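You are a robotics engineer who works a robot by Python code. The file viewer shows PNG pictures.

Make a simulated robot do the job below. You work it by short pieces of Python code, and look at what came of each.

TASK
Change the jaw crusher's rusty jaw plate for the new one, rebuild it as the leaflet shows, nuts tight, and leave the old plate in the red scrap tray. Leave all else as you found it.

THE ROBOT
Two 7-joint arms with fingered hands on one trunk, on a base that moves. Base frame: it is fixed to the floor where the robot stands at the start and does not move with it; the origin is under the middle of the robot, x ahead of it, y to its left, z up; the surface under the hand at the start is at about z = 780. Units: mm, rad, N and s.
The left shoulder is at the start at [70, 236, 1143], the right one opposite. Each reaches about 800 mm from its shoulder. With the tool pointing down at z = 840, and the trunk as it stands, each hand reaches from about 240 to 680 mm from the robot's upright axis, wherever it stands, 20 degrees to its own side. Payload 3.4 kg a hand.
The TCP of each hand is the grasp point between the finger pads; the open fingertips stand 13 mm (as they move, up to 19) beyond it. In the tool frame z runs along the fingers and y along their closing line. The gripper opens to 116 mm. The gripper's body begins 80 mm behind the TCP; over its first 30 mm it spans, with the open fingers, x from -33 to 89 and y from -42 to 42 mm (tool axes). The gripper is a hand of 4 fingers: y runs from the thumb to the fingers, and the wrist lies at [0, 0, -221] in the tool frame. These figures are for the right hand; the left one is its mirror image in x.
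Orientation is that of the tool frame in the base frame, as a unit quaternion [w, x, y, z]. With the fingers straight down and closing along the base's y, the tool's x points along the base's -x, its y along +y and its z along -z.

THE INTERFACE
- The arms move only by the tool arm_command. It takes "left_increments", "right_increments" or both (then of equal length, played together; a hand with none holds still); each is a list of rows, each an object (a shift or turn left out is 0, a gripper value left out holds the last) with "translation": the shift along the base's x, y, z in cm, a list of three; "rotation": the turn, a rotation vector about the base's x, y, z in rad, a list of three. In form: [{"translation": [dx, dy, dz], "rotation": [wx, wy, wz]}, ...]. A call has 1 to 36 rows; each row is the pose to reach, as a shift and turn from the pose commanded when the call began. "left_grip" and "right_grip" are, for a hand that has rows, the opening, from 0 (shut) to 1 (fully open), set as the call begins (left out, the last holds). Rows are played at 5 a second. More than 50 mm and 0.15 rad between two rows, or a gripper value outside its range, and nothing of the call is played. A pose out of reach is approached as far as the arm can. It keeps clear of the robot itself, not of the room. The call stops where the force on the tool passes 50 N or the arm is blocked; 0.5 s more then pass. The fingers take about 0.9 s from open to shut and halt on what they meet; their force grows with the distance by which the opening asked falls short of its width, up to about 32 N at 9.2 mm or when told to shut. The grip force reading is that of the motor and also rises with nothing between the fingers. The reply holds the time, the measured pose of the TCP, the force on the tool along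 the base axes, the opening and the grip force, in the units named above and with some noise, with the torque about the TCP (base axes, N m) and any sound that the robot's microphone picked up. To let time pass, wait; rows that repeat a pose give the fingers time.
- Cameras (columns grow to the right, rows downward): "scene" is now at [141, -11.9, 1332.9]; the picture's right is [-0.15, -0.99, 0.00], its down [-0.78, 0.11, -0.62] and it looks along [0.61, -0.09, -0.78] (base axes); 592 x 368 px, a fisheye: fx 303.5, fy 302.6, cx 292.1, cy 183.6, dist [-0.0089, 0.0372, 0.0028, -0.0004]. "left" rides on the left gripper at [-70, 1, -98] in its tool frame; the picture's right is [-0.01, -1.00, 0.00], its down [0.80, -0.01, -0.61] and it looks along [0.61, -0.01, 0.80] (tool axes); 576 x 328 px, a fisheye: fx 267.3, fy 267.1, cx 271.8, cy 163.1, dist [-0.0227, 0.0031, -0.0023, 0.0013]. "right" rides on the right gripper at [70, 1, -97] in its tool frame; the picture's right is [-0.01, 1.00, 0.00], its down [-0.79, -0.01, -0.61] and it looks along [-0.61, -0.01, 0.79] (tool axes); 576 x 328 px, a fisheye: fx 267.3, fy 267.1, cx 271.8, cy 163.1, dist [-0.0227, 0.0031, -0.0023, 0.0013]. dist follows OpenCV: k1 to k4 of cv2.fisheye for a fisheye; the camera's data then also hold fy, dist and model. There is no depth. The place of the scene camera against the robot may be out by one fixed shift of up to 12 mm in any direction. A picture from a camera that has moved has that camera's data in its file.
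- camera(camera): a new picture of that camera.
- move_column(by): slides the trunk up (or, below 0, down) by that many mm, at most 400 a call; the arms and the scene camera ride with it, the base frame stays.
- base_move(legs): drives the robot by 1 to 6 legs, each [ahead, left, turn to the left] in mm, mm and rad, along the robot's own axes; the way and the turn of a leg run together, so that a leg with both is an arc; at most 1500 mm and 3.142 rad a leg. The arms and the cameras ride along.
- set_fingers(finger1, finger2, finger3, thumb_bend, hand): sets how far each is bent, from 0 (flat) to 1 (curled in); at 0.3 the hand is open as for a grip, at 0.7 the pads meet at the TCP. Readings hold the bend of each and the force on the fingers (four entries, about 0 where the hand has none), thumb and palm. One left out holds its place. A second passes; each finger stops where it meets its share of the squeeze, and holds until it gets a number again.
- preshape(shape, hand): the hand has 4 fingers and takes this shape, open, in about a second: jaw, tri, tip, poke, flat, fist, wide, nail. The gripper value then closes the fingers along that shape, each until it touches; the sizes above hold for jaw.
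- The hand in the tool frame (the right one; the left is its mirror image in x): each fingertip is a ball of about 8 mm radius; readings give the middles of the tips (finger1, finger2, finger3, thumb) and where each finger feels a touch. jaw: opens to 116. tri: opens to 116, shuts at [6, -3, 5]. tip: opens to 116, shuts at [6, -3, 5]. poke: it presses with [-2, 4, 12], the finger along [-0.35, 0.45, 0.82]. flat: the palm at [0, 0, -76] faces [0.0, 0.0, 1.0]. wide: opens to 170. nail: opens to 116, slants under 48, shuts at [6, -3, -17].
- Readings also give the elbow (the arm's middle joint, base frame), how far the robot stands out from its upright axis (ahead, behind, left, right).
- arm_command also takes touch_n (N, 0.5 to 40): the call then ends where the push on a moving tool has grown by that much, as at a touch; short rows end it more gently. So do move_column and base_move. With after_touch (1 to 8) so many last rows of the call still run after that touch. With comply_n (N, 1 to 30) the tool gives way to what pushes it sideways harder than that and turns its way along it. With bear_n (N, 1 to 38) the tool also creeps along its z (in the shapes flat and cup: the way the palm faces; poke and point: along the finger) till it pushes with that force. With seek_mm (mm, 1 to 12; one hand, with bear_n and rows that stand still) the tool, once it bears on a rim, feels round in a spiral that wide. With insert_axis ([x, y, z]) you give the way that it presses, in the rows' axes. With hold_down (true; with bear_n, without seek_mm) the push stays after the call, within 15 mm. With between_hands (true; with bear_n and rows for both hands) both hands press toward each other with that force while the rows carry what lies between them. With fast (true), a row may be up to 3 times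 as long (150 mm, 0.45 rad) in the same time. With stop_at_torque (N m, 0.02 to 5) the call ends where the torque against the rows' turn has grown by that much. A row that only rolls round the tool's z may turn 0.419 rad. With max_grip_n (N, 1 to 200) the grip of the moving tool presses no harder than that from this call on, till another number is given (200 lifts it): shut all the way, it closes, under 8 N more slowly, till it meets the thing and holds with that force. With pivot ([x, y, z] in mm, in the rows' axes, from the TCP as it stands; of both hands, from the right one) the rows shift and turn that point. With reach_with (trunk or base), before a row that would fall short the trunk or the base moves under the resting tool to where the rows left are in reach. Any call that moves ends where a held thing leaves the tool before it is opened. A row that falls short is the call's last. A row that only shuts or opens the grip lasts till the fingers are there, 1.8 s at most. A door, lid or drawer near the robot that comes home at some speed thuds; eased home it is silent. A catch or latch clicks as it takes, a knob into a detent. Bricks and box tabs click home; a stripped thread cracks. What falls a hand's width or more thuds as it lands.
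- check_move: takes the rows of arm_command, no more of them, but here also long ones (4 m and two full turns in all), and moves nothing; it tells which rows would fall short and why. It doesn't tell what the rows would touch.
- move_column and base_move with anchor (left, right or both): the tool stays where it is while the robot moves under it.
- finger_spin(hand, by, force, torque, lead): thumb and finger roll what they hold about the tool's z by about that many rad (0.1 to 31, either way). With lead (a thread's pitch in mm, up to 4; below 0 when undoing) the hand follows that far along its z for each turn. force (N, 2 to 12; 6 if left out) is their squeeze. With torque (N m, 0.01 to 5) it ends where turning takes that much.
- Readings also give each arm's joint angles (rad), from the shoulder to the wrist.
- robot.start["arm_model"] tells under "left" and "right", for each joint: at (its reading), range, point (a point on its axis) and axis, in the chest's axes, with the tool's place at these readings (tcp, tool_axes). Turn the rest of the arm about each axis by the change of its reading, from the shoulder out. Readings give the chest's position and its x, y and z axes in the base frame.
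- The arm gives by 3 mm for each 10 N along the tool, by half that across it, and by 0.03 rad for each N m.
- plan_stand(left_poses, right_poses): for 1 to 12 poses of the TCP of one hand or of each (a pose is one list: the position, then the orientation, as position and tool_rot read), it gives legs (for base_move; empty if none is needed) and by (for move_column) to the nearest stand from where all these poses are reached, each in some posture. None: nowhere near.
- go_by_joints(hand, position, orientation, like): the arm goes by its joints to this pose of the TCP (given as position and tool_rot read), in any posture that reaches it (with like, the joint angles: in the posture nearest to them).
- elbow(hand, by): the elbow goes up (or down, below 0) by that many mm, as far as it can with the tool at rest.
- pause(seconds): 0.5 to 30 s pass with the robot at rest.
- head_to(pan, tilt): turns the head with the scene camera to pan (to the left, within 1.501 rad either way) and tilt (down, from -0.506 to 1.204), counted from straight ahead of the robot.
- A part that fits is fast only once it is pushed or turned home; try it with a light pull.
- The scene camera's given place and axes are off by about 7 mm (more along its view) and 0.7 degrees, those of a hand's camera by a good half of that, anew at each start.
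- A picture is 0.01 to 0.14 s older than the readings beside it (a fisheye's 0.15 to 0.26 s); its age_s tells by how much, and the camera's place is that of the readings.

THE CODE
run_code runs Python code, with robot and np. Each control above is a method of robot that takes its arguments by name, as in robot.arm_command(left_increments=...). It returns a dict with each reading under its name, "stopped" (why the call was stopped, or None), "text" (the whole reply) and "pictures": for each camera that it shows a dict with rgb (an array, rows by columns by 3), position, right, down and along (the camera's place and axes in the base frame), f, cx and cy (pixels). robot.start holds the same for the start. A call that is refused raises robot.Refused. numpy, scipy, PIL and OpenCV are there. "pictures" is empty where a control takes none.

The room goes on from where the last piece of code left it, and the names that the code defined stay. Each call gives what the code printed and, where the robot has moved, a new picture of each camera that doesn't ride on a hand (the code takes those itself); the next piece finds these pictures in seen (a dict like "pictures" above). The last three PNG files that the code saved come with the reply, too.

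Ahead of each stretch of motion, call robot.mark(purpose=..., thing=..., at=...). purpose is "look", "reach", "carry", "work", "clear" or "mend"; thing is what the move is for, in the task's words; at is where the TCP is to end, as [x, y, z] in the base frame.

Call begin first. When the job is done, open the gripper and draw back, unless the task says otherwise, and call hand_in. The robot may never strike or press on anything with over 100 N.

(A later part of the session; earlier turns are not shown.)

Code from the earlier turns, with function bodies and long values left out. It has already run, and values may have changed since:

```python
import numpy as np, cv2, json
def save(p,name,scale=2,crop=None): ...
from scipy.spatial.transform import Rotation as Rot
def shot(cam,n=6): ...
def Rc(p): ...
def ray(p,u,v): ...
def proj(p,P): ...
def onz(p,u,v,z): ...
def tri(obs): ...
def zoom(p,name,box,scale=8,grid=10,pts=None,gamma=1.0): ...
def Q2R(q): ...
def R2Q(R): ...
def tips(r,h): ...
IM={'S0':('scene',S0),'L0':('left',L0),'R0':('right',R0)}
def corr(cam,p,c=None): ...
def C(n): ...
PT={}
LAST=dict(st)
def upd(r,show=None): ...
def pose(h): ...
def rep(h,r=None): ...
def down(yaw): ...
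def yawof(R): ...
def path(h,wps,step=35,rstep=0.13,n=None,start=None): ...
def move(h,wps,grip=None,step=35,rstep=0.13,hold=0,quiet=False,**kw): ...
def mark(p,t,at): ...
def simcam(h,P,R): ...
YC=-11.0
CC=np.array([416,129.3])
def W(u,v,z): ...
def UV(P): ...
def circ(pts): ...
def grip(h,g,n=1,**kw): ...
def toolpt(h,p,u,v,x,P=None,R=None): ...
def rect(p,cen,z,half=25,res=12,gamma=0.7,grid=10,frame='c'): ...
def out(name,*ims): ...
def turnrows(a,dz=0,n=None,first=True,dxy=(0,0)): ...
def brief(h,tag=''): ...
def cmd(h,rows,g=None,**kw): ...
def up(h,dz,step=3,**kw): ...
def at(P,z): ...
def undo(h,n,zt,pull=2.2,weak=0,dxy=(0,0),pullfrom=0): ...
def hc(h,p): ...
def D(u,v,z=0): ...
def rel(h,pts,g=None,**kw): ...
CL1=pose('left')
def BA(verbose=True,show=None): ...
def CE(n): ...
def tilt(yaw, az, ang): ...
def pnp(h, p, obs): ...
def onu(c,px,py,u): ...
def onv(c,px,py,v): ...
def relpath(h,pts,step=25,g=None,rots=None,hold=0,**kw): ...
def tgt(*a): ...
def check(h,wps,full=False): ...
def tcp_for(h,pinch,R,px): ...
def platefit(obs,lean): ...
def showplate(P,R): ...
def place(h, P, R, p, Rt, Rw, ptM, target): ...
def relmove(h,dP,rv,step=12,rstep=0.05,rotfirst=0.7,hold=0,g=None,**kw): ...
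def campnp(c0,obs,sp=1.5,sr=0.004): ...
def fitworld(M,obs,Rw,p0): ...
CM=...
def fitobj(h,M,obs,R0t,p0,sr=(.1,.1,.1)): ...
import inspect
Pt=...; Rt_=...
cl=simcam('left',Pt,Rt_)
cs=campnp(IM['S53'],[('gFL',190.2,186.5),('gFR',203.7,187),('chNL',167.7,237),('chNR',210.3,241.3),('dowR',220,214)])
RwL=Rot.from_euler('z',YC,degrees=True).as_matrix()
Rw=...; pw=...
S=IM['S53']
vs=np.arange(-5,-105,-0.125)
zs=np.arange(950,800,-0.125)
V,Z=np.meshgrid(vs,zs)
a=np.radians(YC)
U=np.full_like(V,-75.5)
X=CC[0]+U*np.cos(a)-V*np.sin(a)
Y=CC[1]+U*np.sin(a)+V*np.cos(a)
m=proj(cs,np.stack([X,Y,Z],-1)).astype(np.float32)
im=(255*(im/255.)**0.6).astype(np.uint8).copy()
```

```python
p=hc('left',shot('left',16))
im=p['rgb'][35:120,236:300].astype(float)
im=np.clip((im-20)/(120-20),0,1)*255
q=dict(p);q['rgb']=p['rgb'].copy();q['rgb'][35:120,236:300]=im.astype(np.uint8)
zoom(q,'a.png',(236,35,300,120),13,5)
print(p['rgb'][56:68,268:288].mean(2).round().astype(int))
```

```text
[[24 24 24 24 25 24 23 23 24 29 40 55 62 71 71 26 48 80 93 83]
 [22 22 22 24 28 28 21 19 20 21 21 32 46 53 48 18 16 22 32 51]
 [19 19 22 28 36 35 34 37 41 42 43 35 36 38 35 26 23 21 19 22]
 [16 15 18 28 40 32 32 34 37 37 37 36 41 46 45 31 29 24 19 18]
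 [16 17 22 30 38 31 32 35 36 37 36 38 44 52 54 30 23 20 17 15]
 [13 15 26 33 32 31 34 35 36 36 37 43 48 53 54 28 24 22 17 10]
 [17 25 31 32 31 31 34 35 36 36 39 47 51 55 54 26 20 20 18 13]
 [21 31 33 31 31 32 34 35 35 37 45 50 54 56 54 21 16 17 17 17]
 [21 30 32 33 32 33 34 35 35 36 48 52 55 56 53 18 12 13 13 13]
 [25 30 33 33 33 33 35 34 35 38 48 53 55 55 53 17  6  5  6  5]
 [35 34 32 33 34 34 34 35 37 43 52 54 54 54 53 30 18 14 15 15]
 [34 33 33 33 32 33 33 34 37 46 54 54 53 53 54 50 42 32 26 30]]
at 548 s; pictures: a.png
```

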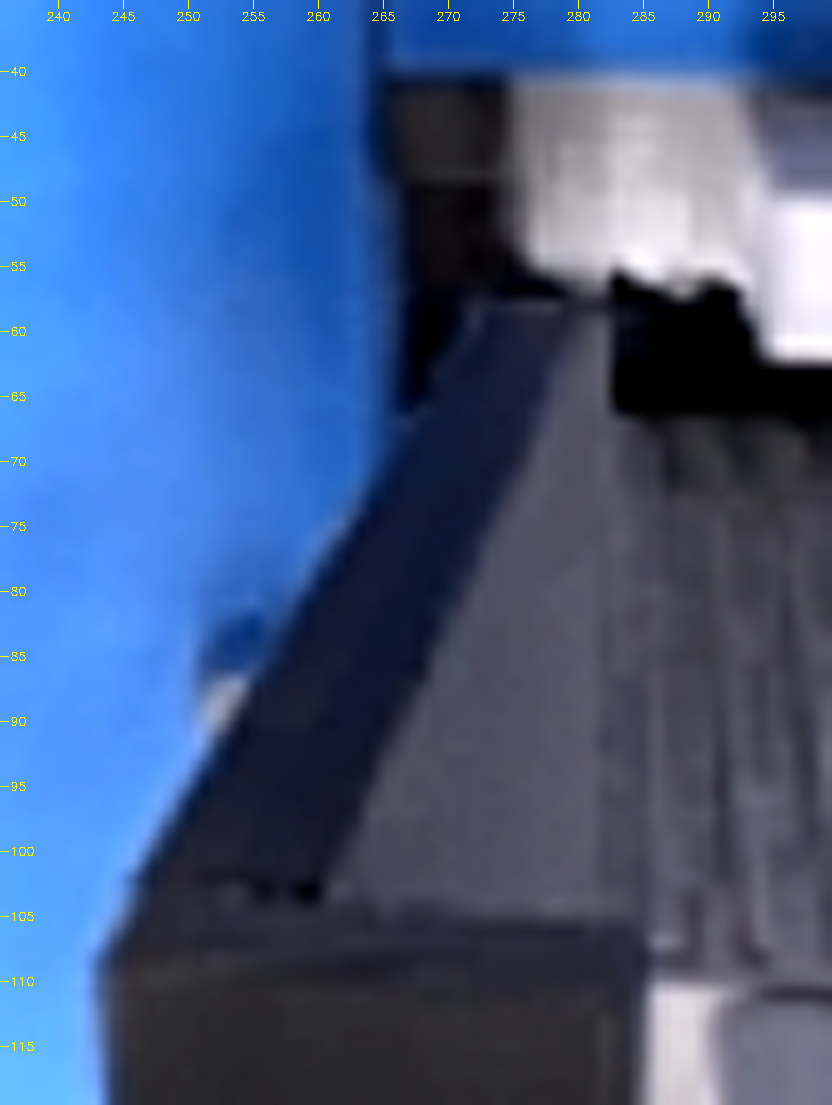

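```python
for z in (932,937,942): print(z,UV(onz(cl,282.5,60,z)).round(1),UV(onz(cl,281.5,100,z)).round(1))
for v in (20,21.5,23): print(v,[onv(cs,a,b,v).round(1) for a,b in [(173,224.5),(175,219),(180.5,200),(183.5,192)]])
p=corr('scene',shot('scene',12)); 
im=p['rgb'][170:240,150:200].astype(float); im=np.clip((im-30)/(130-30),0,1)*255
q=dict(p);q['rgb']=p['rgb'].copy();q['rgb'][170:240,150:200]=im.astype(np.uint8)
zoom(q,'a.png',(150,170,200,240),15,5,pts=[proj(cs,pw+Rw@np.array(CM[k])) for k in ['bFo','bFi','bNo','bNi']])
```

```text
932 [ 29.4  21.5 932. ] [ -9.   21.3 932. ]
937 [ 30.8  21.8 937. ] [ -6.8  21.5 937. ]
942 [ 32.2  22.  942. ] [ -4.6  21.8 942. ]
20 [array([-35.4,  20. , 945.9]), array([-24.8,  20. , 944.8]), array([ 10.3,  20. , 946.3]), array([ 27.3,  20. , 944.9])]
21.5 [array([-33.8,  21.5, 943. ]), array([-23.1,  21.5, 941.8]), array([ 12.2,  21.5, 943.3]), array([ 29.4,  21.5, 941.9])]
23 [array([-32.2,  23. , 940. ]), array([-21.4,  23. , 938.9]), array([ 14.2,  23. , 940.4]), array([ 31.5,  23. , 939. ])]
at 548 s; pictures: a.png
```

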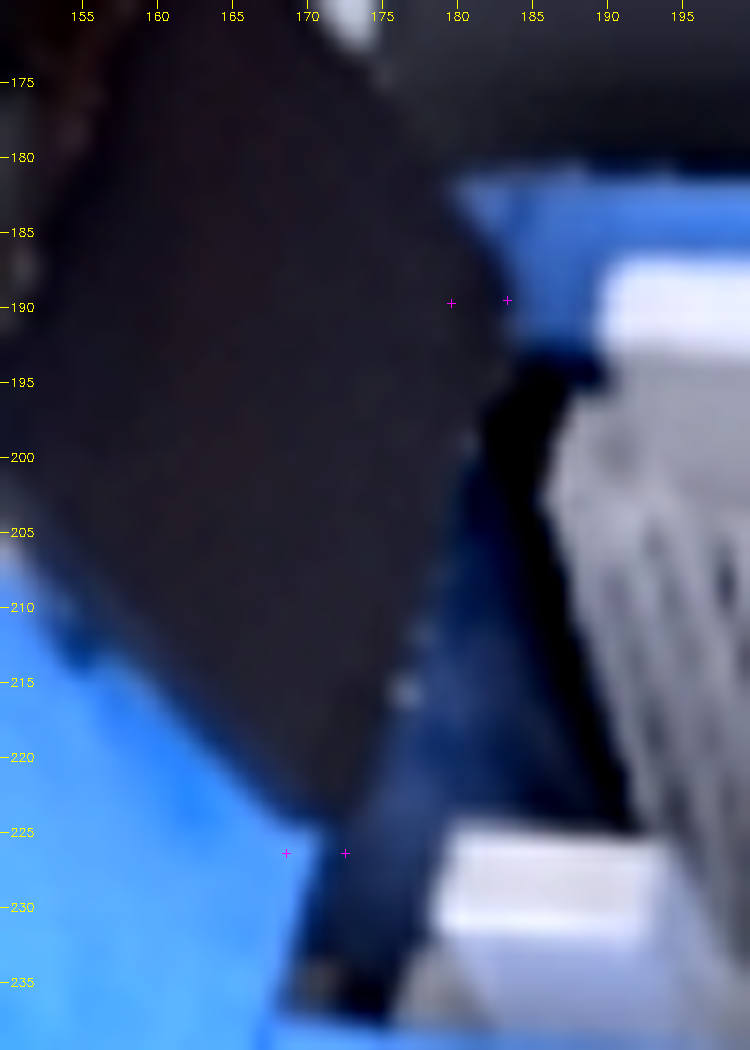

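```python
r=rel('left',[D(1,3.5,-4),D(1.5,6,-9),D(1.5,6,-14),D(1.5,6,-18),D(1.5,6,-22),D(1.5,6.5,-25),D(1.5,8.5,-27),D(1.5,9.5,-29),D(1.5,9.5,-32),D(1.5,9,-35),D(1.5,7,-38),D(1.5,4,-41)],touch_n=2.5)
print(UV(pose('left')[0]),r['left_bend'],r['left_touch'])
IM['L54']=hc('left',shot('left',6)); IM['S54']=corr('scene',shot('scene',6))
zoom(IM['L54'],'a.png',(215,20,385,220),5,20,gamma=0.55)
zoom(IM['S54'],'b.png',(130,140,230,245),8,10,gamma=0.55)
```

```text
t 550.6 stopped in row 12 (left hand): the force on the tool changed by as much as was asked; the commanded pose now lies on the row's line, as far along as the tool got [ 443.3  164.4 1020.1] yaw -10.9 F [-1.5, -2.7, -6.1] T [-0.05, -0.1, 0.06] gap 127.9 [0.0, 10.3, 11.2, 0.1, 0.0, 0.1]
[  20.1   39.7 1020.1] [0.29, 0.67, 0.71, 0.19] [None, [19.0, 7.8, 4.3], [19.6, -2.3, 4.2], None]
at 551 s; pictures: scene, a.png, b.png
```

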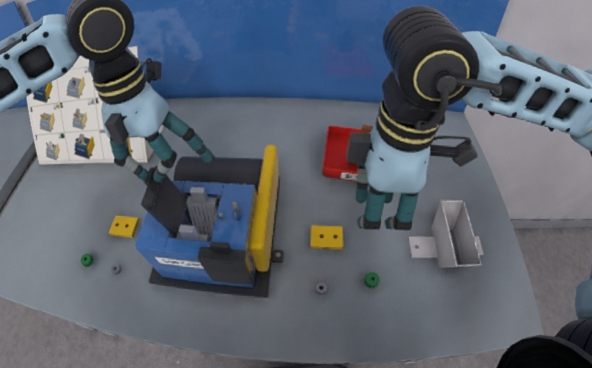

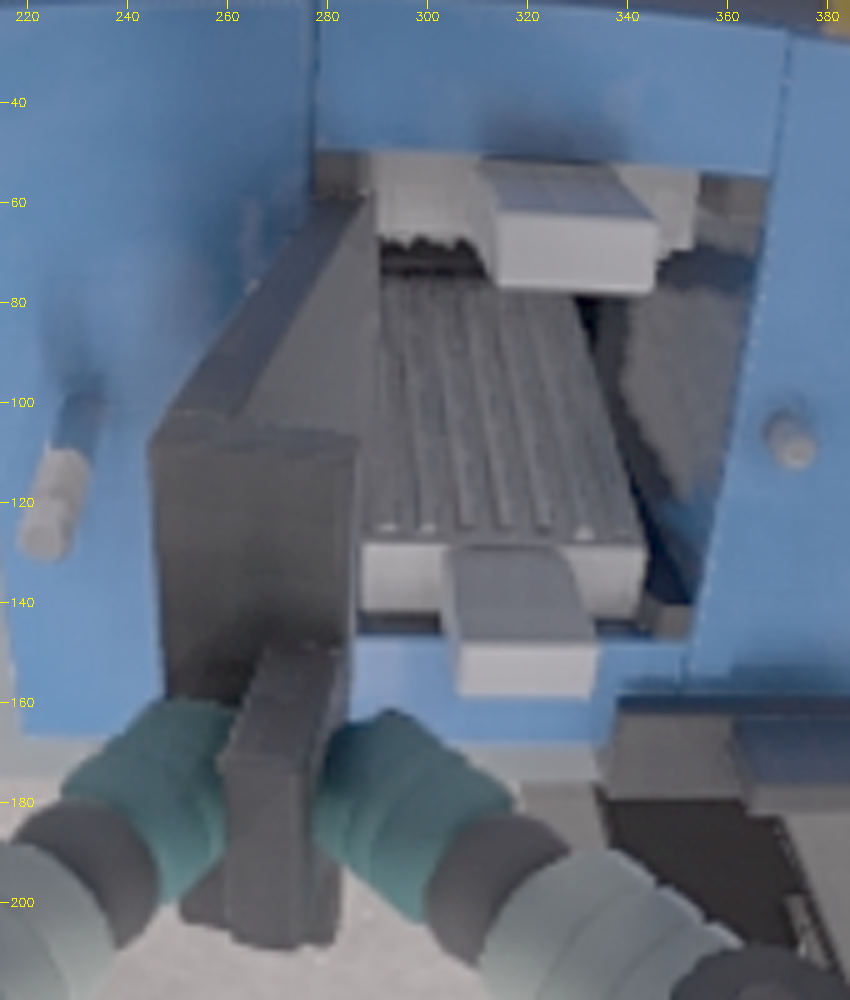

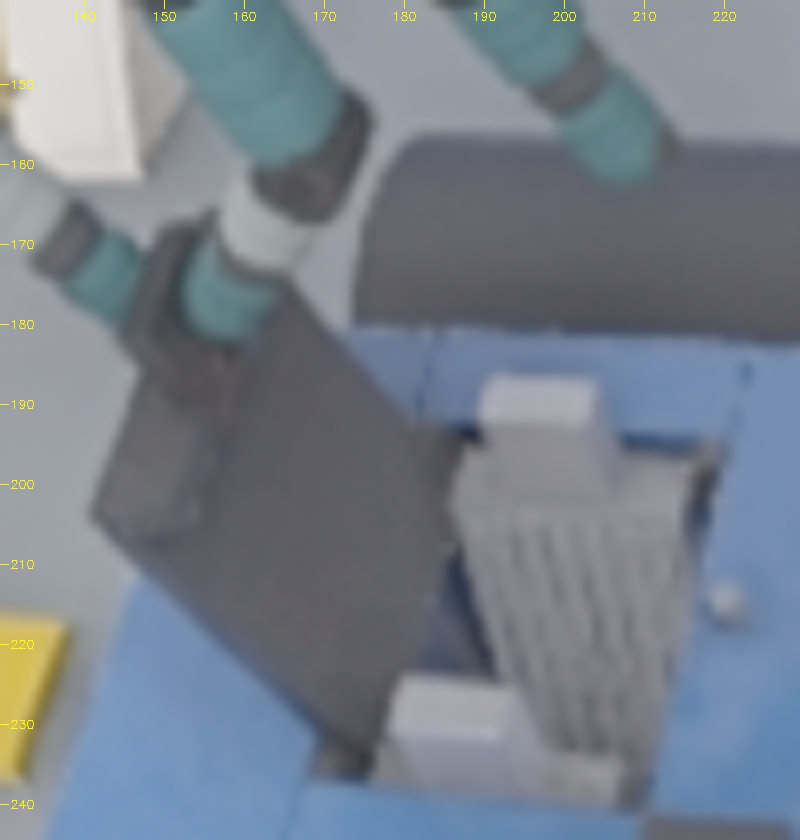

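```python
pts=[D(0,-4,-0.5),D(0,-9,-1.5),D(0,-14,-3),D(0,-18,-6),D(0,-21,-10),D(0,-22,-15)]+[D(0,-22.5,-z) for z in (20,25,30,35,40,45,50,55,60,65,70,75,79,82,85,88)]
r=rel('left',pts,touch_n=4.5)
print(UV(pose('left')[0]),r['left_bend'],r['left_touch'])
IM['L55']=hc('left',shot('left',6)); IM['S55']=corr('scene',shot('scene',6))
zoom(IM['L55'],'a.png',(195,40,415,260),5,20,gamma=0.55)
zoom(IM['S55'],'b.png',(140,160,240,265),8,10,gamma=0.55)
```

```text
t 555.7 stopped in row 22 (left hand): the force on the tool changed by as much as was asked; the commanded pose now lies on the row's line, as far along as the tool got [440.  142.3 936.6] yaw -11.0 F [-0.1, -0.4, -3.6] T [0.04, -0.04, 0.02] gap 127.9 [0.0, 10.6, 11.2, 0.1, 0.0, 0.0]
[ 21.1  17.3 936.6] [0.29, 0.67, 0.71, 0.19] [None, [19.4, 6.2, 4.7], [19.3, -1.5, 2.9], None]
at 556 s; pictures: scene, a.png, b.png
```

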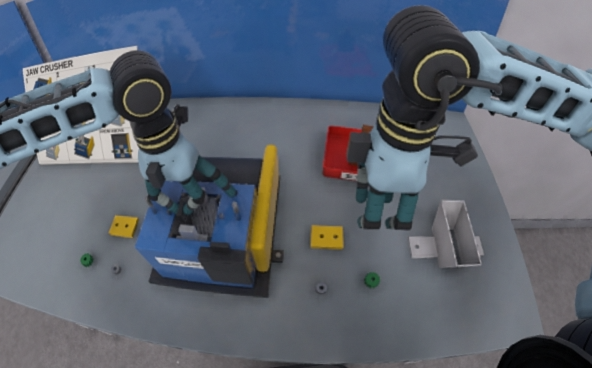

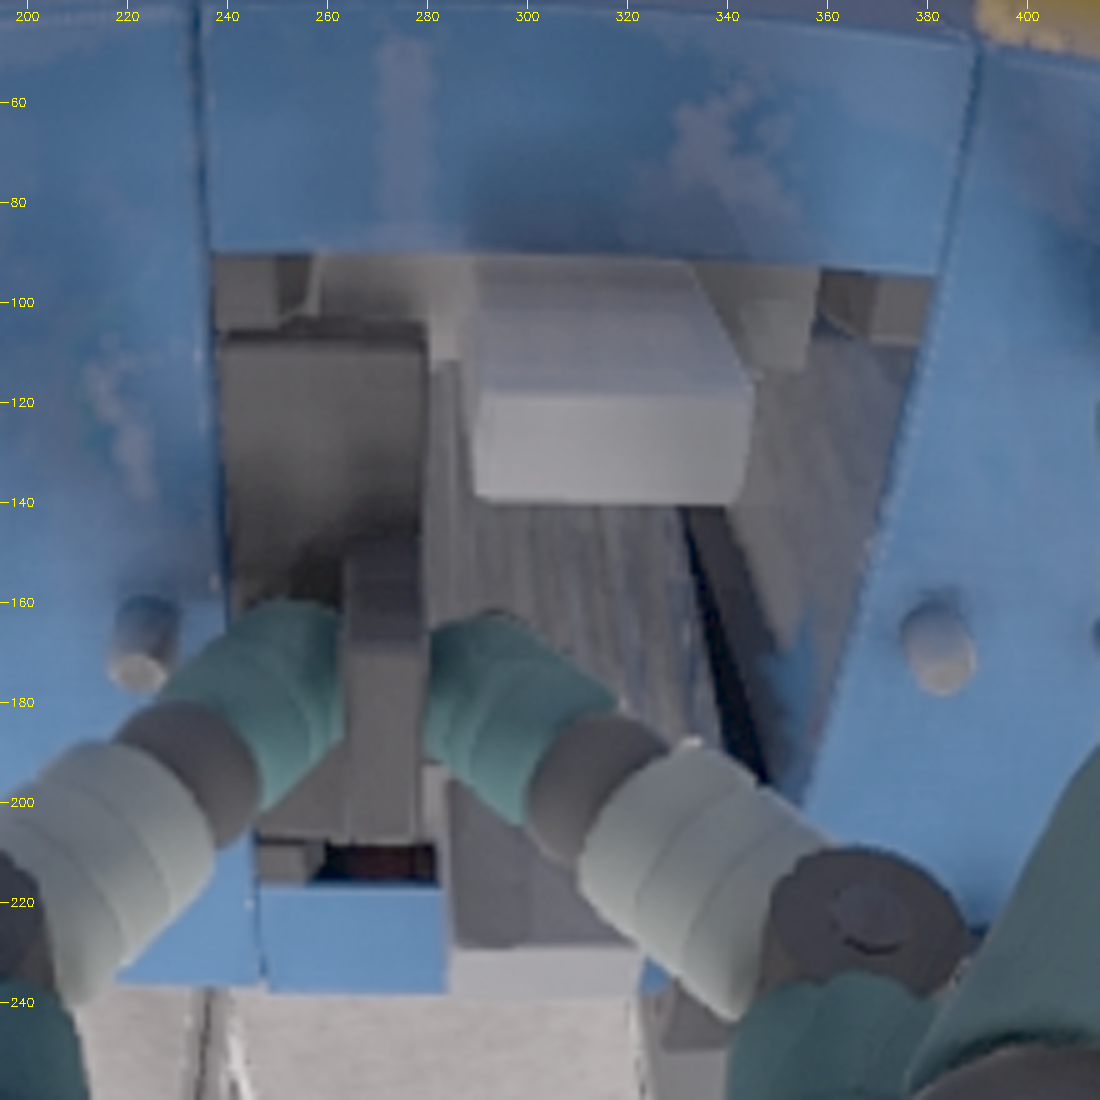

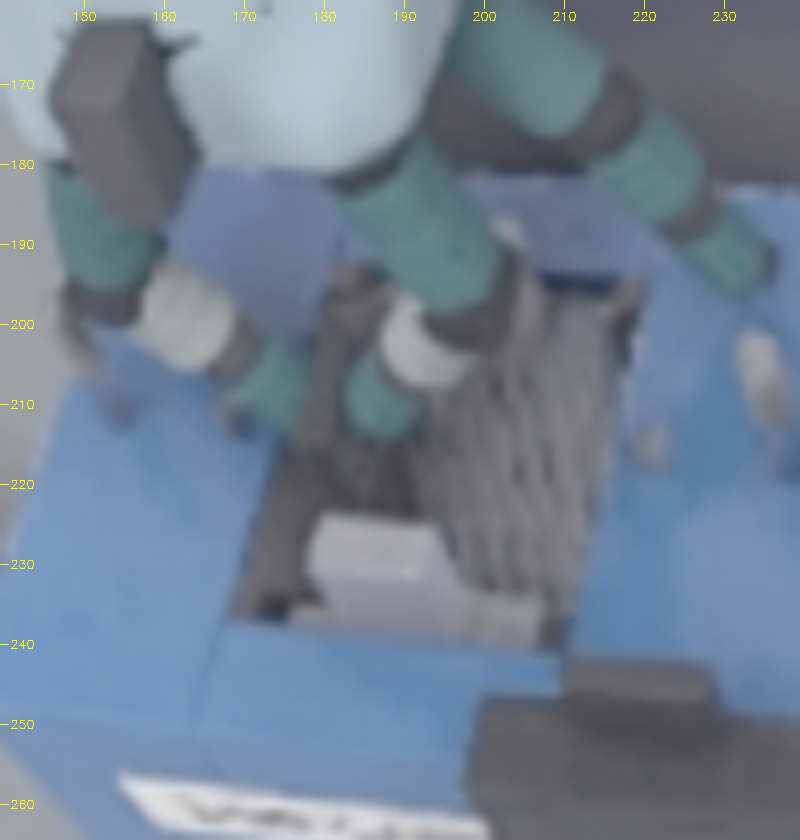

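```python
Pt,Rt_=pnp('left',IM['L55'],[('gFR',345.5,118.5),('gNR',343,139.7),('gFL',290.3,118),('gNL',289.5,138.7),('chFL',236.5,90),('chFR',382,94.5),('chNL',246.7,216),('dowR',383.5,172.5),('dowL',222,174)])
cl=simcam('left',Pt,Rt_);print(UV(Pt))
pw,Rw=fitworld(CM,[(cl,'tFo',263.5,170),(cl,'tFi',278.8,170),(cl,'hFo',238.5,108.7),(cl,'hFi',279.7,108.7),(cl,'tNo',264,207),(cl,'tNi',278,207),(cl,'hNo',246,207)],RwL,W(0,18,939))
zoom(IM['L55'],'a.png',(225,80,345,225),7,10,gamma=0.55,pts=[proj(cl,PT[k]) for k in ['clFI','clFO','clNI','clNO','cheekL_FO']])
```

```text
res [ 0.5 -0.6 -1.   0.2  0.3 -1.2  0.   0.9  0.2  0.2 -1.  -0.3 -0.3 -0.4
  0.8  1.5  0.4  0.1] d [-2.3  1.   1.2] [-0.1  0.4 -0.1]
[ 18.7  17.9 937.8]
fit res [-0.4 -0.8  0.6 -0.5 -0.6  0.3  0.4  0.6 -0.1  0.4  0.1  0.7 -0.  -0.6]
{'tFo': [13.7, 24.0, 941.1], 'tFi': [13.8, 16.3, 941.3], 'tNo': [-13.7, 23.8, 940.4], 'tNi': [-13.6, 16.1, 940.5], 'fFo': [14.3, 23.6, 921.8], 'fFi': [14.3, 15.9, 922.0], 'hFo': [35.8, 36.4, 922.2], 'hFi': [35.9, 16.0, 922.6], 'hNo': [-34.8, 36.0, 920.2], 'hNi': [-34.7, 15.6, 920.6], 'uFi': [36.1, 15.9, 916.7], 'uFp': [36.0, 28.9, 916.4], 'bFo': [38.5, 34.4, 824.5], 'bFi': [38.5, 27.0, 824.7], 'bNo': [-32.1, 34.0, 822.6], 'bNi': [-32.0, 26.6, 822.7]}
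at 556 s; pictures: a.png
```

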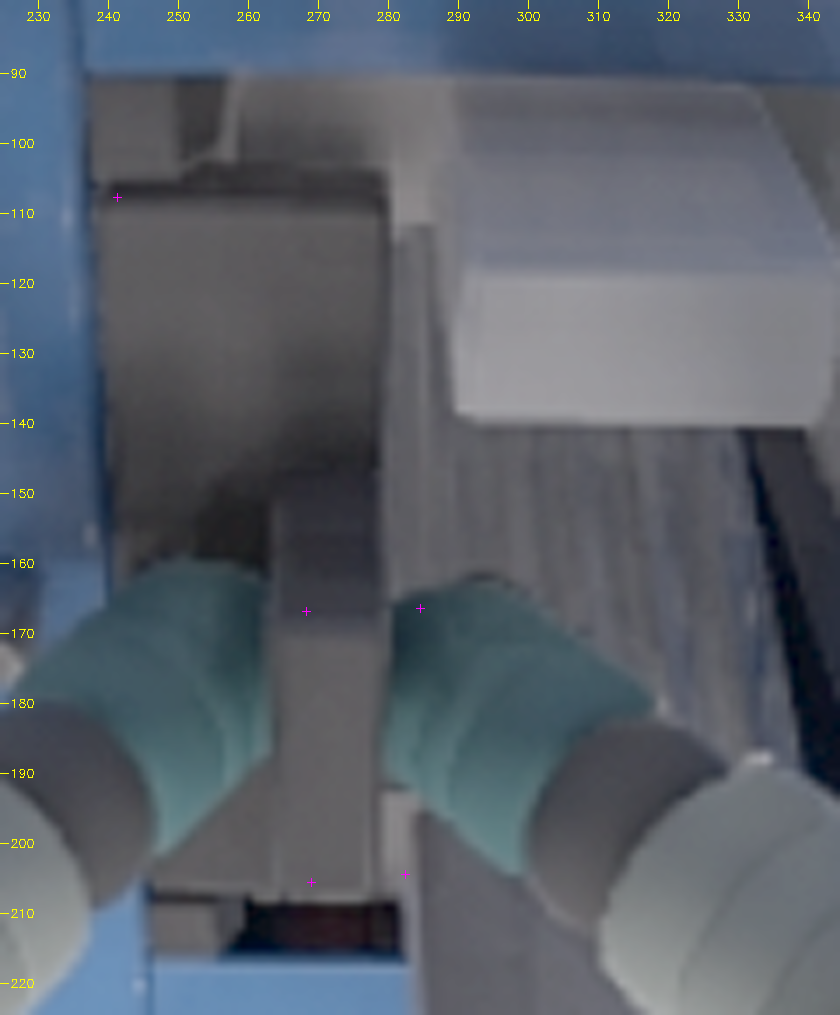

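```python
mark('work','left cheek plate',W(19,17.7,934))
r=rel('left',[D(0,-0.5,-1),D(0,-1,-2),D(0,-1,-3),D(0,-1,-3.8),D(0,-1,-3.8),D(0,-1,-3.8)])
print(UV(pose('left')[0]),r['left_bend'],r['left_touch'],r['left_mean force'])
IM['L56']=hc('left',shot('left',6))
zoom(IM['L56'],'a.png',(195,60,415,260),5,10,gamma=0.55)
```

```text
t 556.9 None [440.1 142.4 935.9] yaw -11.1 F [1.6, -0.8, 1.8] T [0.05, 0.02, -0.02] gap 127.9 [0.1, 11.6, 11.7, 0.0, 0.0, 0.0]
[ 21.2  17.5 935.9] [0.29, 0.67, 0.71, 0.19] [None, [19.6, 5.4, 4.6], [19.6, -1.7, 3.6], None] [1.88, -0.57, 2.08]
at 557 s; pictures: scene, a.png
```

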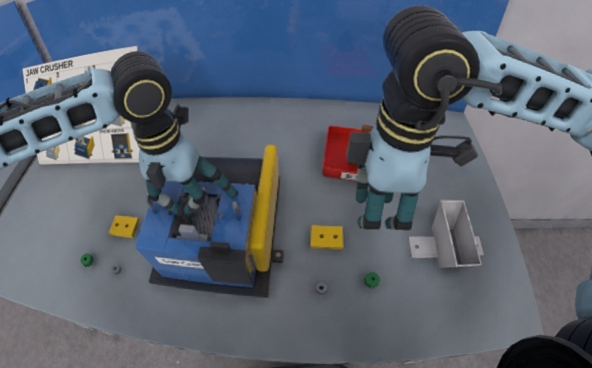

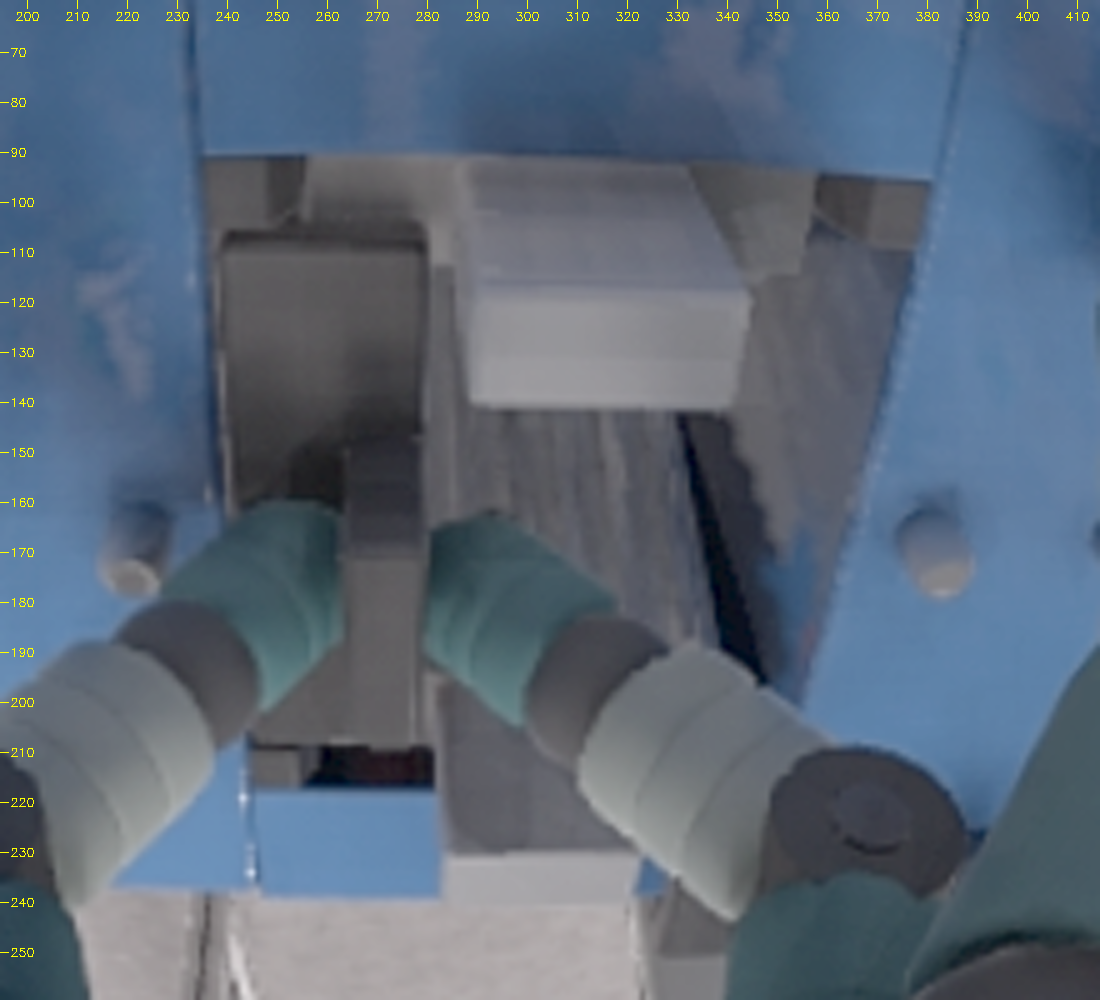

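```python
Pt,Rt_=pnp('left',IM['L56'],[('gFR',344.7,118.5),('gNR',342.5,141.3),('gFL',289,117.5),('gNL',288.5,140.5),('chFL',235,90.5),('chFR',381,96),('chNL',245,217),('dowR',383,174.5),('dowL',221,175)])
cl=simcam('left',Pt,Rt_);print(UV(Pt))
pw,Rw=fitworld(CM,[(cl,'tFo',263.7,171),(cl,'tFi',279,171),(cl,'hFo',239,109),(cl,'hFi',279.7,109),(cl,'tNo',264,209),(cl,'tNi',278,209),(cl,'hNo',245,208.5)],RwL,W(0,18,939))
print('far jaw right side',[UV(onz(cl,u,v,912)).round(1) for u,v in [(357.5,95),(355.5,113)]])
print('wall',[UV(onz(cl,u,v,919.3)).round(1) for u,v in [(381,96),(356,200)]])
for n in ['CL0','CL1','CR0','CR1','HOP0','HOP1']:
    x=globals()[n]
    print(n, (UV(x[0]).round(1),round(yawof(x[1]),1)) if isinstance(x,tuple) else x)
print(LAST['right_shape'],LAST['right_finger_gap'],LAST['right_fingertips'],LAST["right joints allow a turn about the tool's z of"])
```

```text
res [ 0.5  0.3 -1.4 -0.3  0.4  0.1 -0.2  0.1  0.4  0.2 -0.4 -0.9  0.1 -0.3
  0.8  0.9 -0.1  0.1] d [-2.6  0.3  0.9] [-0.2  0.1  0.2]
[ 18.6  17.2 936.8]
fit res [-0.5 -0.7  0.8 -0.5 -1.1  0.3  0.9  0.7 -0.3  0.1  0.1  0.4  0.2 -0.3]
{'tFo': [14.3, 23.2, 941.7], 'tFi': [14.3, 15.5, 941.8], 'tNo': [-13.1, 23.2, 941.1], 'tNi': [-13.1, 15.5, 941.3], 'fFo': [14.6, 22.9, 922.4], 'fFi': [14.7, 15.2, 922.5], 'hFo': [36.2, 35.7, 922.7], 'hFi': [36.3, 15.3, 923.0], 'hNo': [-34.4, 35.6, 921.2], 'hNi': [-34.3, 15.2, 921.5], 'uFi': [36.4, 15.2, 917.1], 'uFp': [36.4, 28.2, 916.9], 'bFo': [38.2, 34.3, 825.0], 'bFi': [38.3, 26.9, 825.1], 'bNo': [-32.3, 34.2, 823.5], 'bNi': [-32.3, 26.8, 823.7]}
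far jaw right side [array([ 41.2, -25.5, 912. ]), array([ 30.4, -26.2, 912. ])]
wall [array([ 44.7, -35.7, 919.3]), array([-29.1, -37.2, 919.3])]
CL0 (array([  0.6,  55.8, 933. ]), -101.0)
CL1 (array([ 35.2, 225.5, 794.5]), -101.0)
CR0 (array([ -1. , -57.3, 933.3]), 79.1)
CR1 (array([  49.5, -226.3,  793.6]), 79.0)
HOP0 (array([-12.2,   0.8, 984.4]), 169.0)
HOP1 (array([  20.6, -489.9,  834.1]), 169.1)
jaw 24.8 [[19.1, 19.5, 4.0], [-18.9, 20.0, 3.4], [-18.5, -19.4, 4.8], [18.2, -20.6, 4.1]] [1.396, -4.538]
at 557 s; pictures: none, as the robot has not moved
```

```python
for k in sorted(IM):
    if k[0] in 'LR': print(k,UV(IM[k]['position']).round(0),np.round(IM[k]['along'],2))
```

```text
Traceback (most recent call last):
  File "code116", line 3, in <module>
    if k[0] in 'LR': print(k,UV(IM[k]['position']).round(0),np.round(IM[k]['along'],2))
                                ~~~~~^^^^^^^^^^^^
TypeError: tuple indices must be integers or slices, not str
at 557 s; pictures: none, as the robot has not moved
```

```python
def GI(k):
    x=IM[k]
    if isinstance(x,tuple):
        return [y for y in x if isinstance(y,dict)][0]
    return x
for k in sorted(IM):
    if k[0] in 'LR': print(k,type(IM[k]).__name__,UV(GI(k)['position']).round(0),np.round(GI(k)['along'],2))
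```

```text
L0 tuple [  52.  243. 1118.] [-0.6 -0.  -0.8]
L1 tuple [ 116.  391. 1041.] [ 0.7 -0.1 -0.7]
L11 tuple [-69. 220. 931.] [ 0.1  0.6 -0.8]
L12 tuple [   0.   11. 1089.] [ 0.1  0.6 -0.8]
L13 tuple [   2.   25. 1046.] [ 0.1  0.6 -0.8]
L16 tuple [-70. 158. 931.] [ 0.1  0.6 -0.8]
L2 tuple [   1.   11. 1106.] [ 0.1  0.6 -0.8]
L20 tuple [   0.   -7. 1082.] [ 0.1  0.6 -0.8]
L21 tuple [   2.  -13. 1031.] [ 0.1  0.6 -0.8]
L22 tuple [   1.  -13. 1082.] [ 0.1  0.6 -0.8]
L23 tuple [ 37. 155. 933.] [ 0.1  0.6 -0.8]
L24 tuple [  89.   20. 1073.] [-0.6  0.1 -0.8]
L25 tuple [  91.   18. 1031.] [-0.6  0.1 -0.8]
L28 tuple [  89.   18. 1151.] [-0.6  0.1 -0.8]
L3 tuple [  -1.    5. 1057.] [ 0.1  0.6 -0.8]
L31 tuple [ 131.   82. 1084.] [-0.6  0.1 -0.8]
L40 tuple [193.  77. 983.] [ 0.9 -0.4 -0.3]
L41 tuple [218.  74. 941.] [ 0.9 -0.4 -0.3]
L42 tuple [ 187.   81. 1037.] [ 0.8 -0.3 -0.5]
L43 tuple [ -28.  -51. 1185.] [ 0.1  0.6 -0.8]
L44 tuple [ -39.  -67. 1134.] [ 0.2  0.7 -0.7]
L45 tuple [ -42.  -70. 1120.] [ 0.2  0.7 -0.7]
L47 tuple [ -44.  -76. 1014.] [ 0.2  0.8 -0.6]
L48 tuple [ -40.  -63. 1066.] [ 0.1  0.7 -0.7]
L50 tuple [ 131.   86. 1076.] [-0.6  0.1 -0.8]
L51 tuple [ 133.   84. 1039.] [-0.6  0.1 -0.8]
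L52 dict [ 138.   86. 1042.] [-0.6  0.1 -0.8]
L53 dict [  93.   32. 1156.] [-0.6  0.1 -0.8]
L54 dict [  94.   43. 1121.] [-0.6  0.1 -0.8]
L55 dict [  95.   20. 1038.] [-0.6  0.1 -0.8]
L56 dict [  96.   20. 1037.] [-0.6  0.1 -0.8]
R0 tuple [  66. -274. 1187.] [ 0.6 -0.  -0.8]
R1 tuple [  -0. -150. 1097.] [ 0.1  0.6 -0.8]
R10 tuple [  59.   -0. 1124.] [-0.6  0.1 -0.8]
R11 tuple [  89. -490.  982.] [-0.6  0.1 -0.8]
R12 tuple [   0. -126. 1083.] [ 0.1  0.6 -0.8]
R13 tuple [  -1. -126. 1030.] [ 0.1  0.6 -0.8]
R14 tuple [   0. -127. 1079.] [ 0.1  0.6 -0.8]
R15 tuple [  48. -296.  932.] [ 0.1  0.6 -0.8]
R20 tuple [  91.  -20. 1080.] [-0.6  0.1 -0.8]
R21 tuple [  86.  -18. 1032.] [-0.6  0.1 -0.8]
R22 tuple [  87.  -18. 1163.] [-0.6  0.1 -0.8]
R23 tuple [ -80. -144. 1049.] [ 0.1  0.6 -0.8]
R24 tuple [ -60. -144. 1042.] [ 0.1  0.6 -0.8]
R25 tuple [ -61. -146. 1078.] [ 0.1  0.6 -0.8]
R26 tuple [ -39.  -50. 1072.] [ 0.1  0.6 -0.8]
R27 tuple [ -36.  -50. 1035.] [ 0.1  0.6 -0.8]
R28 tuple [ -36.  -50. 1184.] [ 0.1  0.6 -0.8]
R29 dict [ -19. -337. 1101.] [ 0.1  0.6 -0.8]
R4 tuple [ -63. -375.  931.] [ 0.1  0.6 -0.8]
R5 tuple [   0. -163. 1083.] [ 0.1  0.6 -0.8]
R7 tuple [ -61. -305.  931.] [ 0.1  0.6 -0.8]
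R8 tuple [  69.   -1. 1130.] [-0.6  0.1 -0.8]
R9 tuple [  59.    0. 1081.] [-0.6  0.1 -0.8]
at 557 s; pictures: none, as the robot has not moved
```

```python
zoom(GI('L25'),'a.png',(195,60,415,260),5,10,gamma=0.55)
zoom(GI('R21'),'b.png',(150,60,370,260),5,10,gamma=0.55)
zoom(GI('R24'),'c.png',(150,40,400,260),4,10,gamma=0.55)
```

```text
at 557 s; pictures: a.png, b.png, c.png
```

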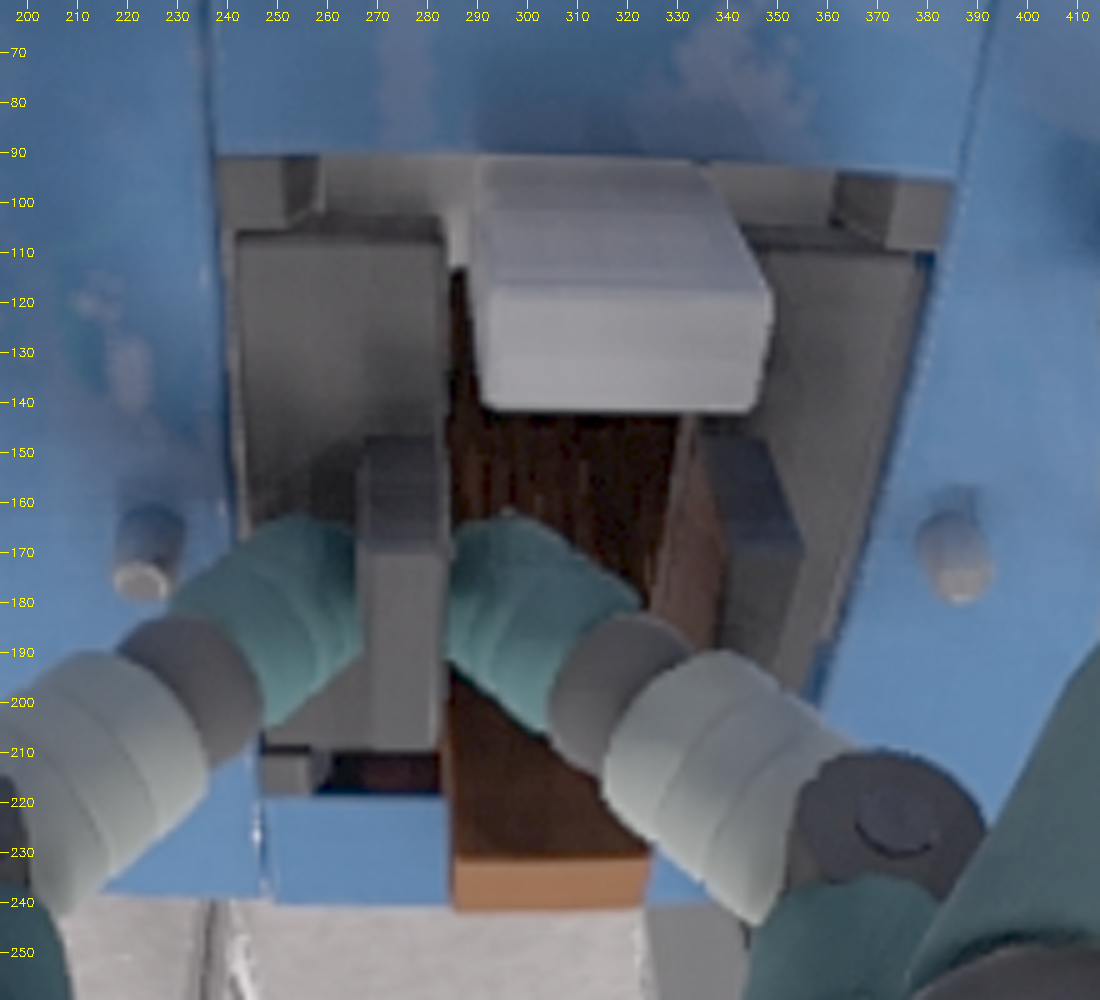

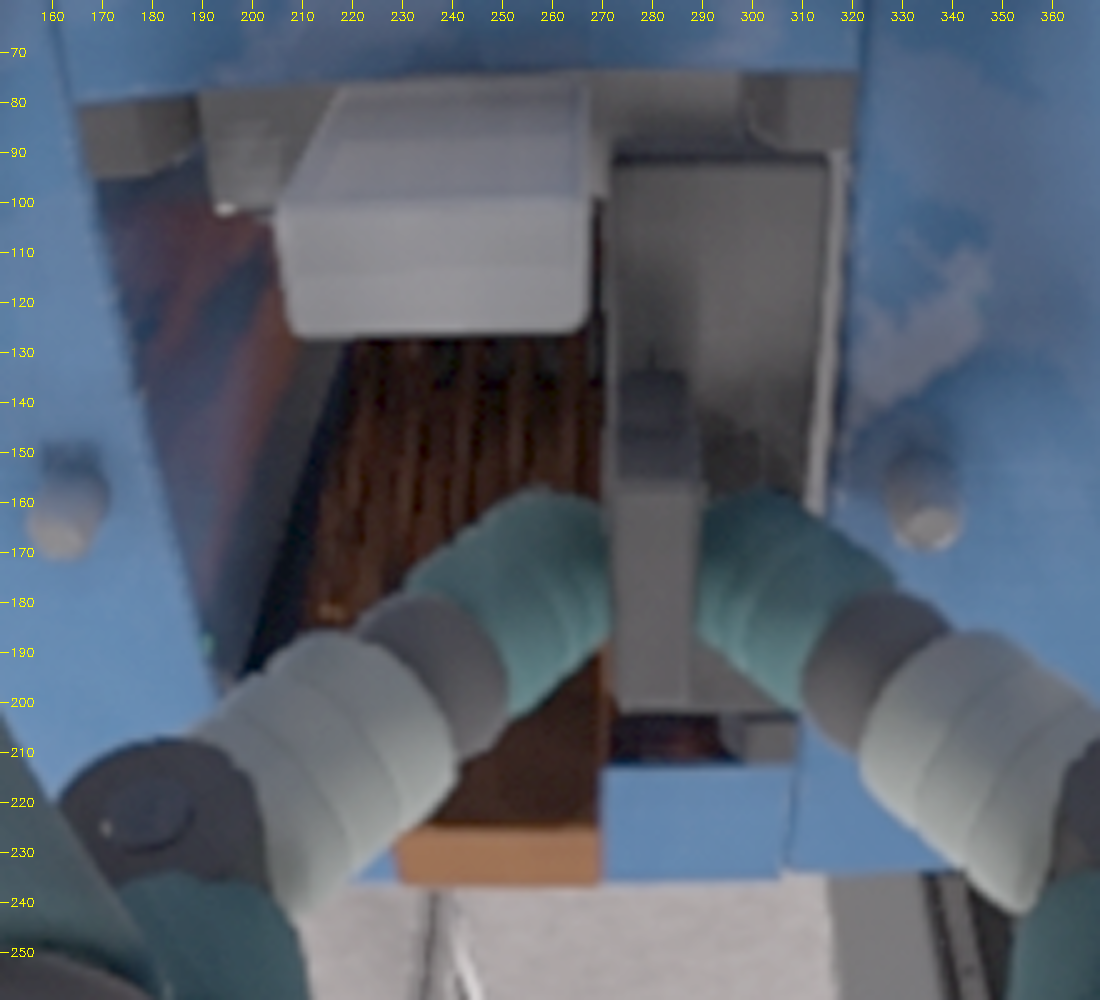

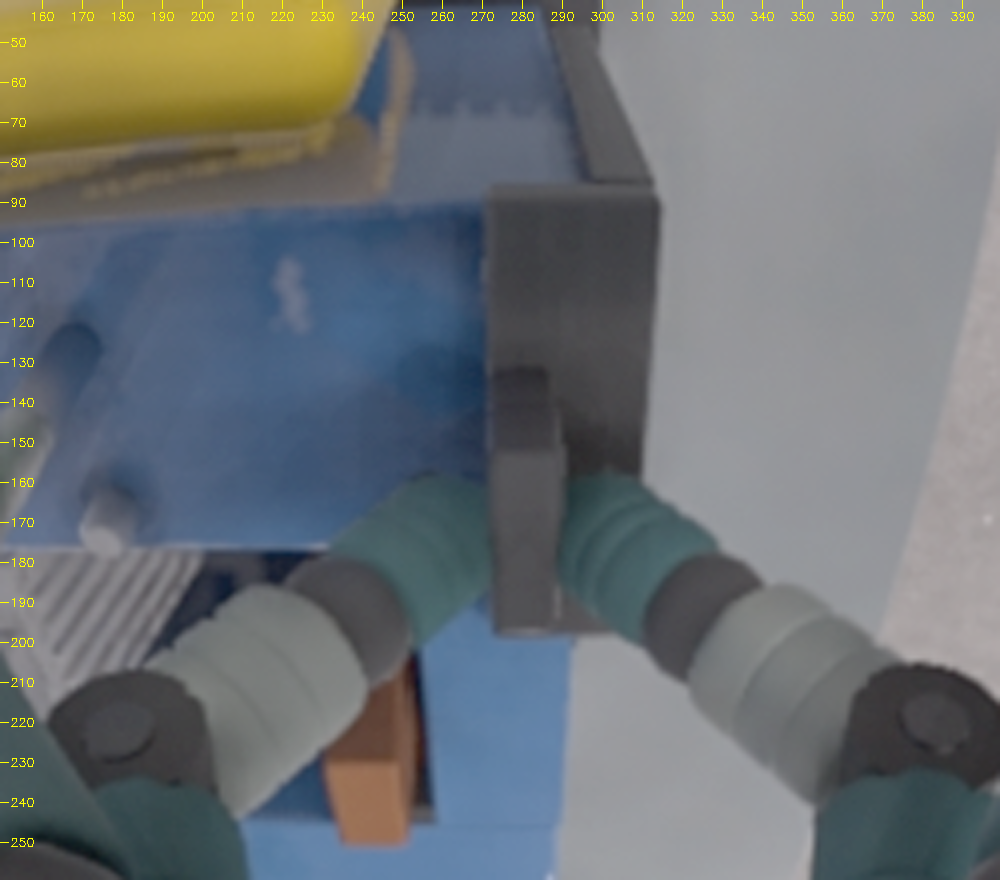

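```python
def both(wl,wr,gl=None,gr=None,step=35,rstep=0.13,hold=0,**kw):
    n=max(len(path('left',wl,step,rstep)),len(path('right',wr,step,rstep)))
    a={'left_increments':path('left',wl,step,rstep,n=n),'right_increments':path('right',wr,step,rstep,n=n)}
    for k in list(a): a[k]=a[k]+[a[k][-1]]*hold
    if gl is not None: a['left_grip']=float(gl)
    if gr is not None: a['right_grip']=float(gr)
    r=upd(robot.arm_command(**a,**kw)); brief('left','L');brief('right','R'); return r
mark('clear','left cheek plate',W(21,17,985))
r=upd(robot.set_fingers(finger2=0.65,finger3=0.665,hand='left'))
print(r['left_bend'],r['left_finger forces'],r['left_fingertips'])
if max(r['left_finger forces'])<1.5:
    r=rel('left',[D(0,0,5),D(0,0,14),D(0,0,28),D(0,4,48)])
    mark('reach','right cheek plate',W(-60,-74,941))
    r=both([(W(28,110,1000),down(-45)),(W(35,195,950),down(-85)),(at(CL1[0],880),down(-101))],[(W(-45,-170,1000),None),(W(-60,-74,975),down(79))],gl=0.55,hold=1)
IM['R30']=hc('right',shot('right',6));IM['L57']=hc('left',shot('left',6))
zoom(IM['R30'],'a.png',(150,20,400,240),4,10,gamma=0.55)
zoom(IM['L57'],'b.png',(0,0,576,328),2,40,gamma=0.7)
```

```text
[0.2, 0.65, 0.66, 0.19] [0.0, 3.0, 0.1, 0.0, 0.0, 0.0] [[-19.0, 75.5, 1.0], [19.1, 15.9, 5.8], [18.8, -13.8, 4.2], [-17.9, -75.0, 0.6]]
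at 558 s; pictures: scene, a.png, b.png
```

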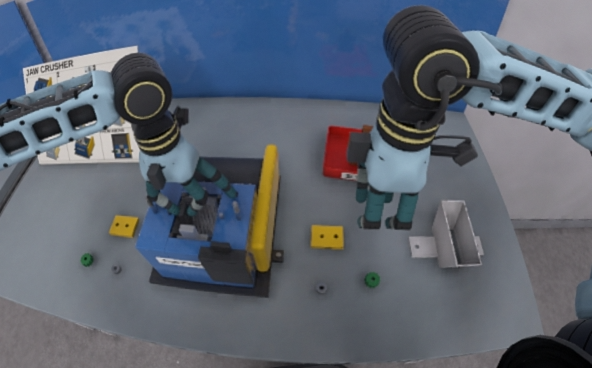

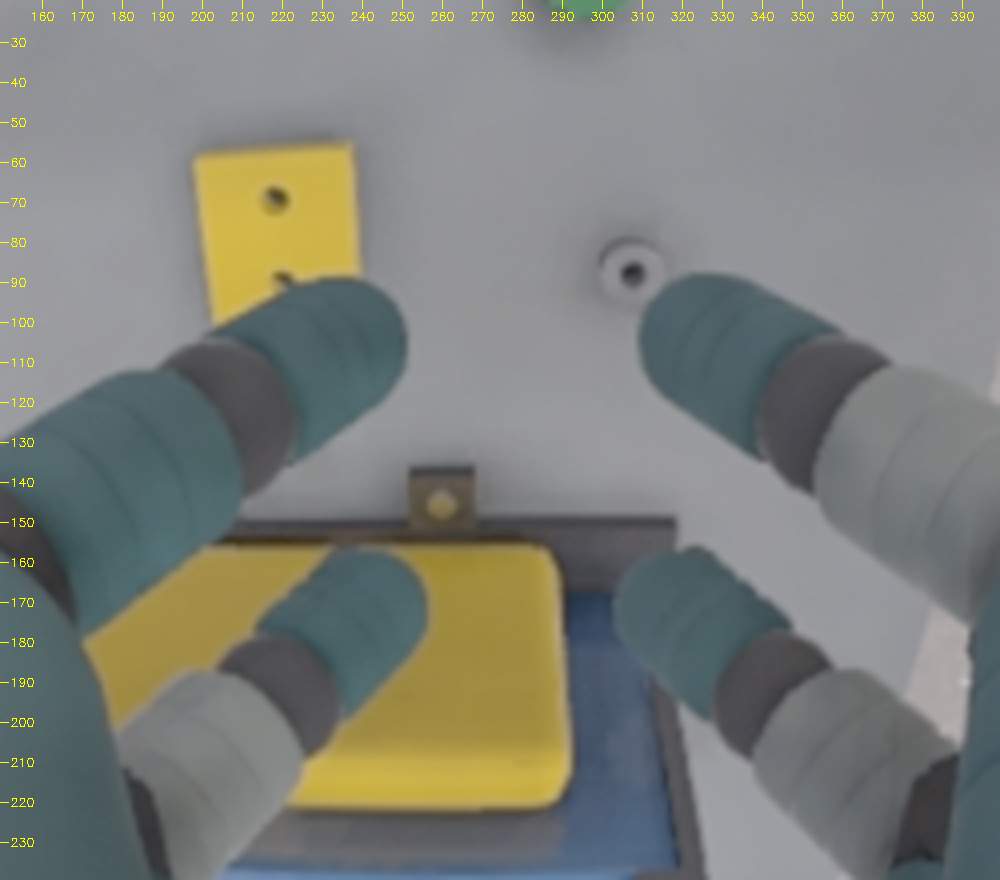

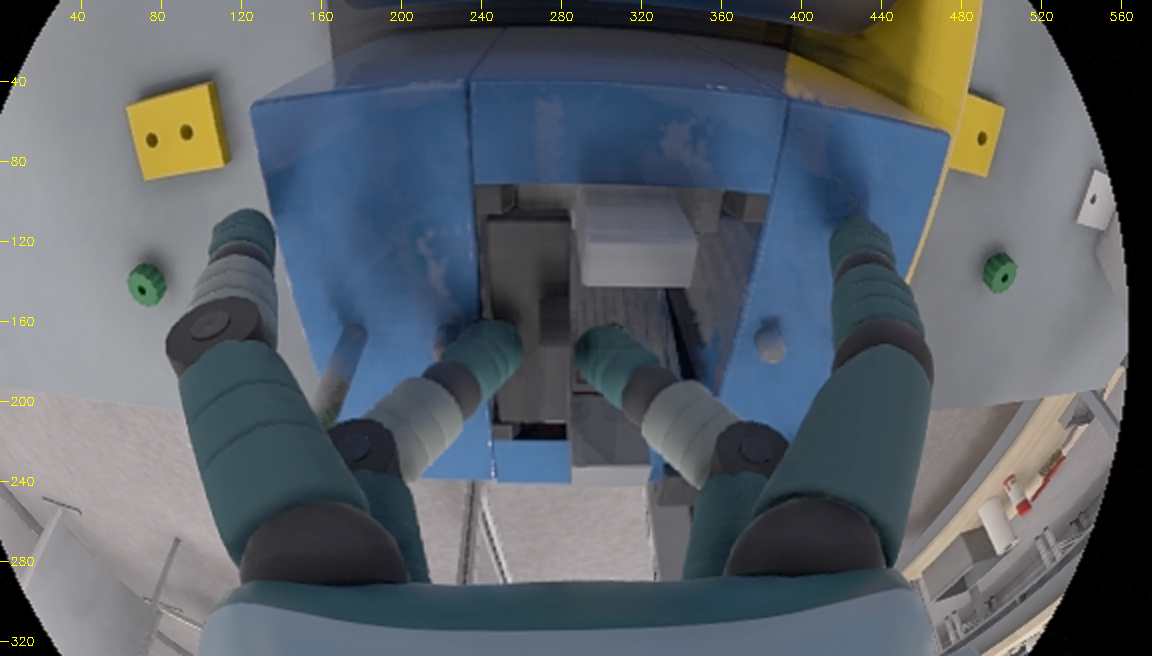

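```python
print(LAST['left_touch'])
r=rel('left',[D(0,-1,5),D(0,-1,14),D(0,-1,28),D(0,2,48)])
if r['stopped'] is None and abs(r['left_contact_force'][2])<2:
    mark('reach','right cheek plate',W(-60,-74,941))
    r=both([(W(28,110,1000),down(-45)),(W(35,195,950),down(-85)),(at(CL1[0],880),down(-101))],[(W(-45,-170,1000),None),(W(-60,-74,975),down(79))],gl=0.55,hold=1)
IM['R30']=hc('right',shot('right',6));IM['L57']=hc('left',shot('left',6))
zoom(IM['R30'],'a.png',(150,20,400,240),4,10,gamma=0.55)
zoom(IM['L57'],'b.png',(0,0,576,328),2,40,gamma=0.7)
```

```text
[None, [15.0, 16.0, 14.8], None, None]
 t 559.8 None [440.5 145.  982.1] yaw -11.0 F [0.2, 0.0, 0.2] T [-0.03, 0.02, 0.02] gap 135.6 [0.1, 0.1, 0.0, 0.0, 0.0, 0.0]
L t 563.8 None [492.4 343.5 878.8] yaw -101.1 F [1.0, 0.8, 0.0] T [-0.01, -0.06, 0.03] gap 63.0 [0.0, 0.0, 0.0, 0.1, 0.1, 0.0]
R t 563.8 None [343.8  68.9 974.1] yaw 79.1 F [0.6, -0.3, 0.8] T [0.03, -0.01, 0.0] gap 24.8 [0.0, 0.0, 0.0, 0.0, 0.0, 0.0]
at 564 s; pictures: scene, a.png, b.png
```

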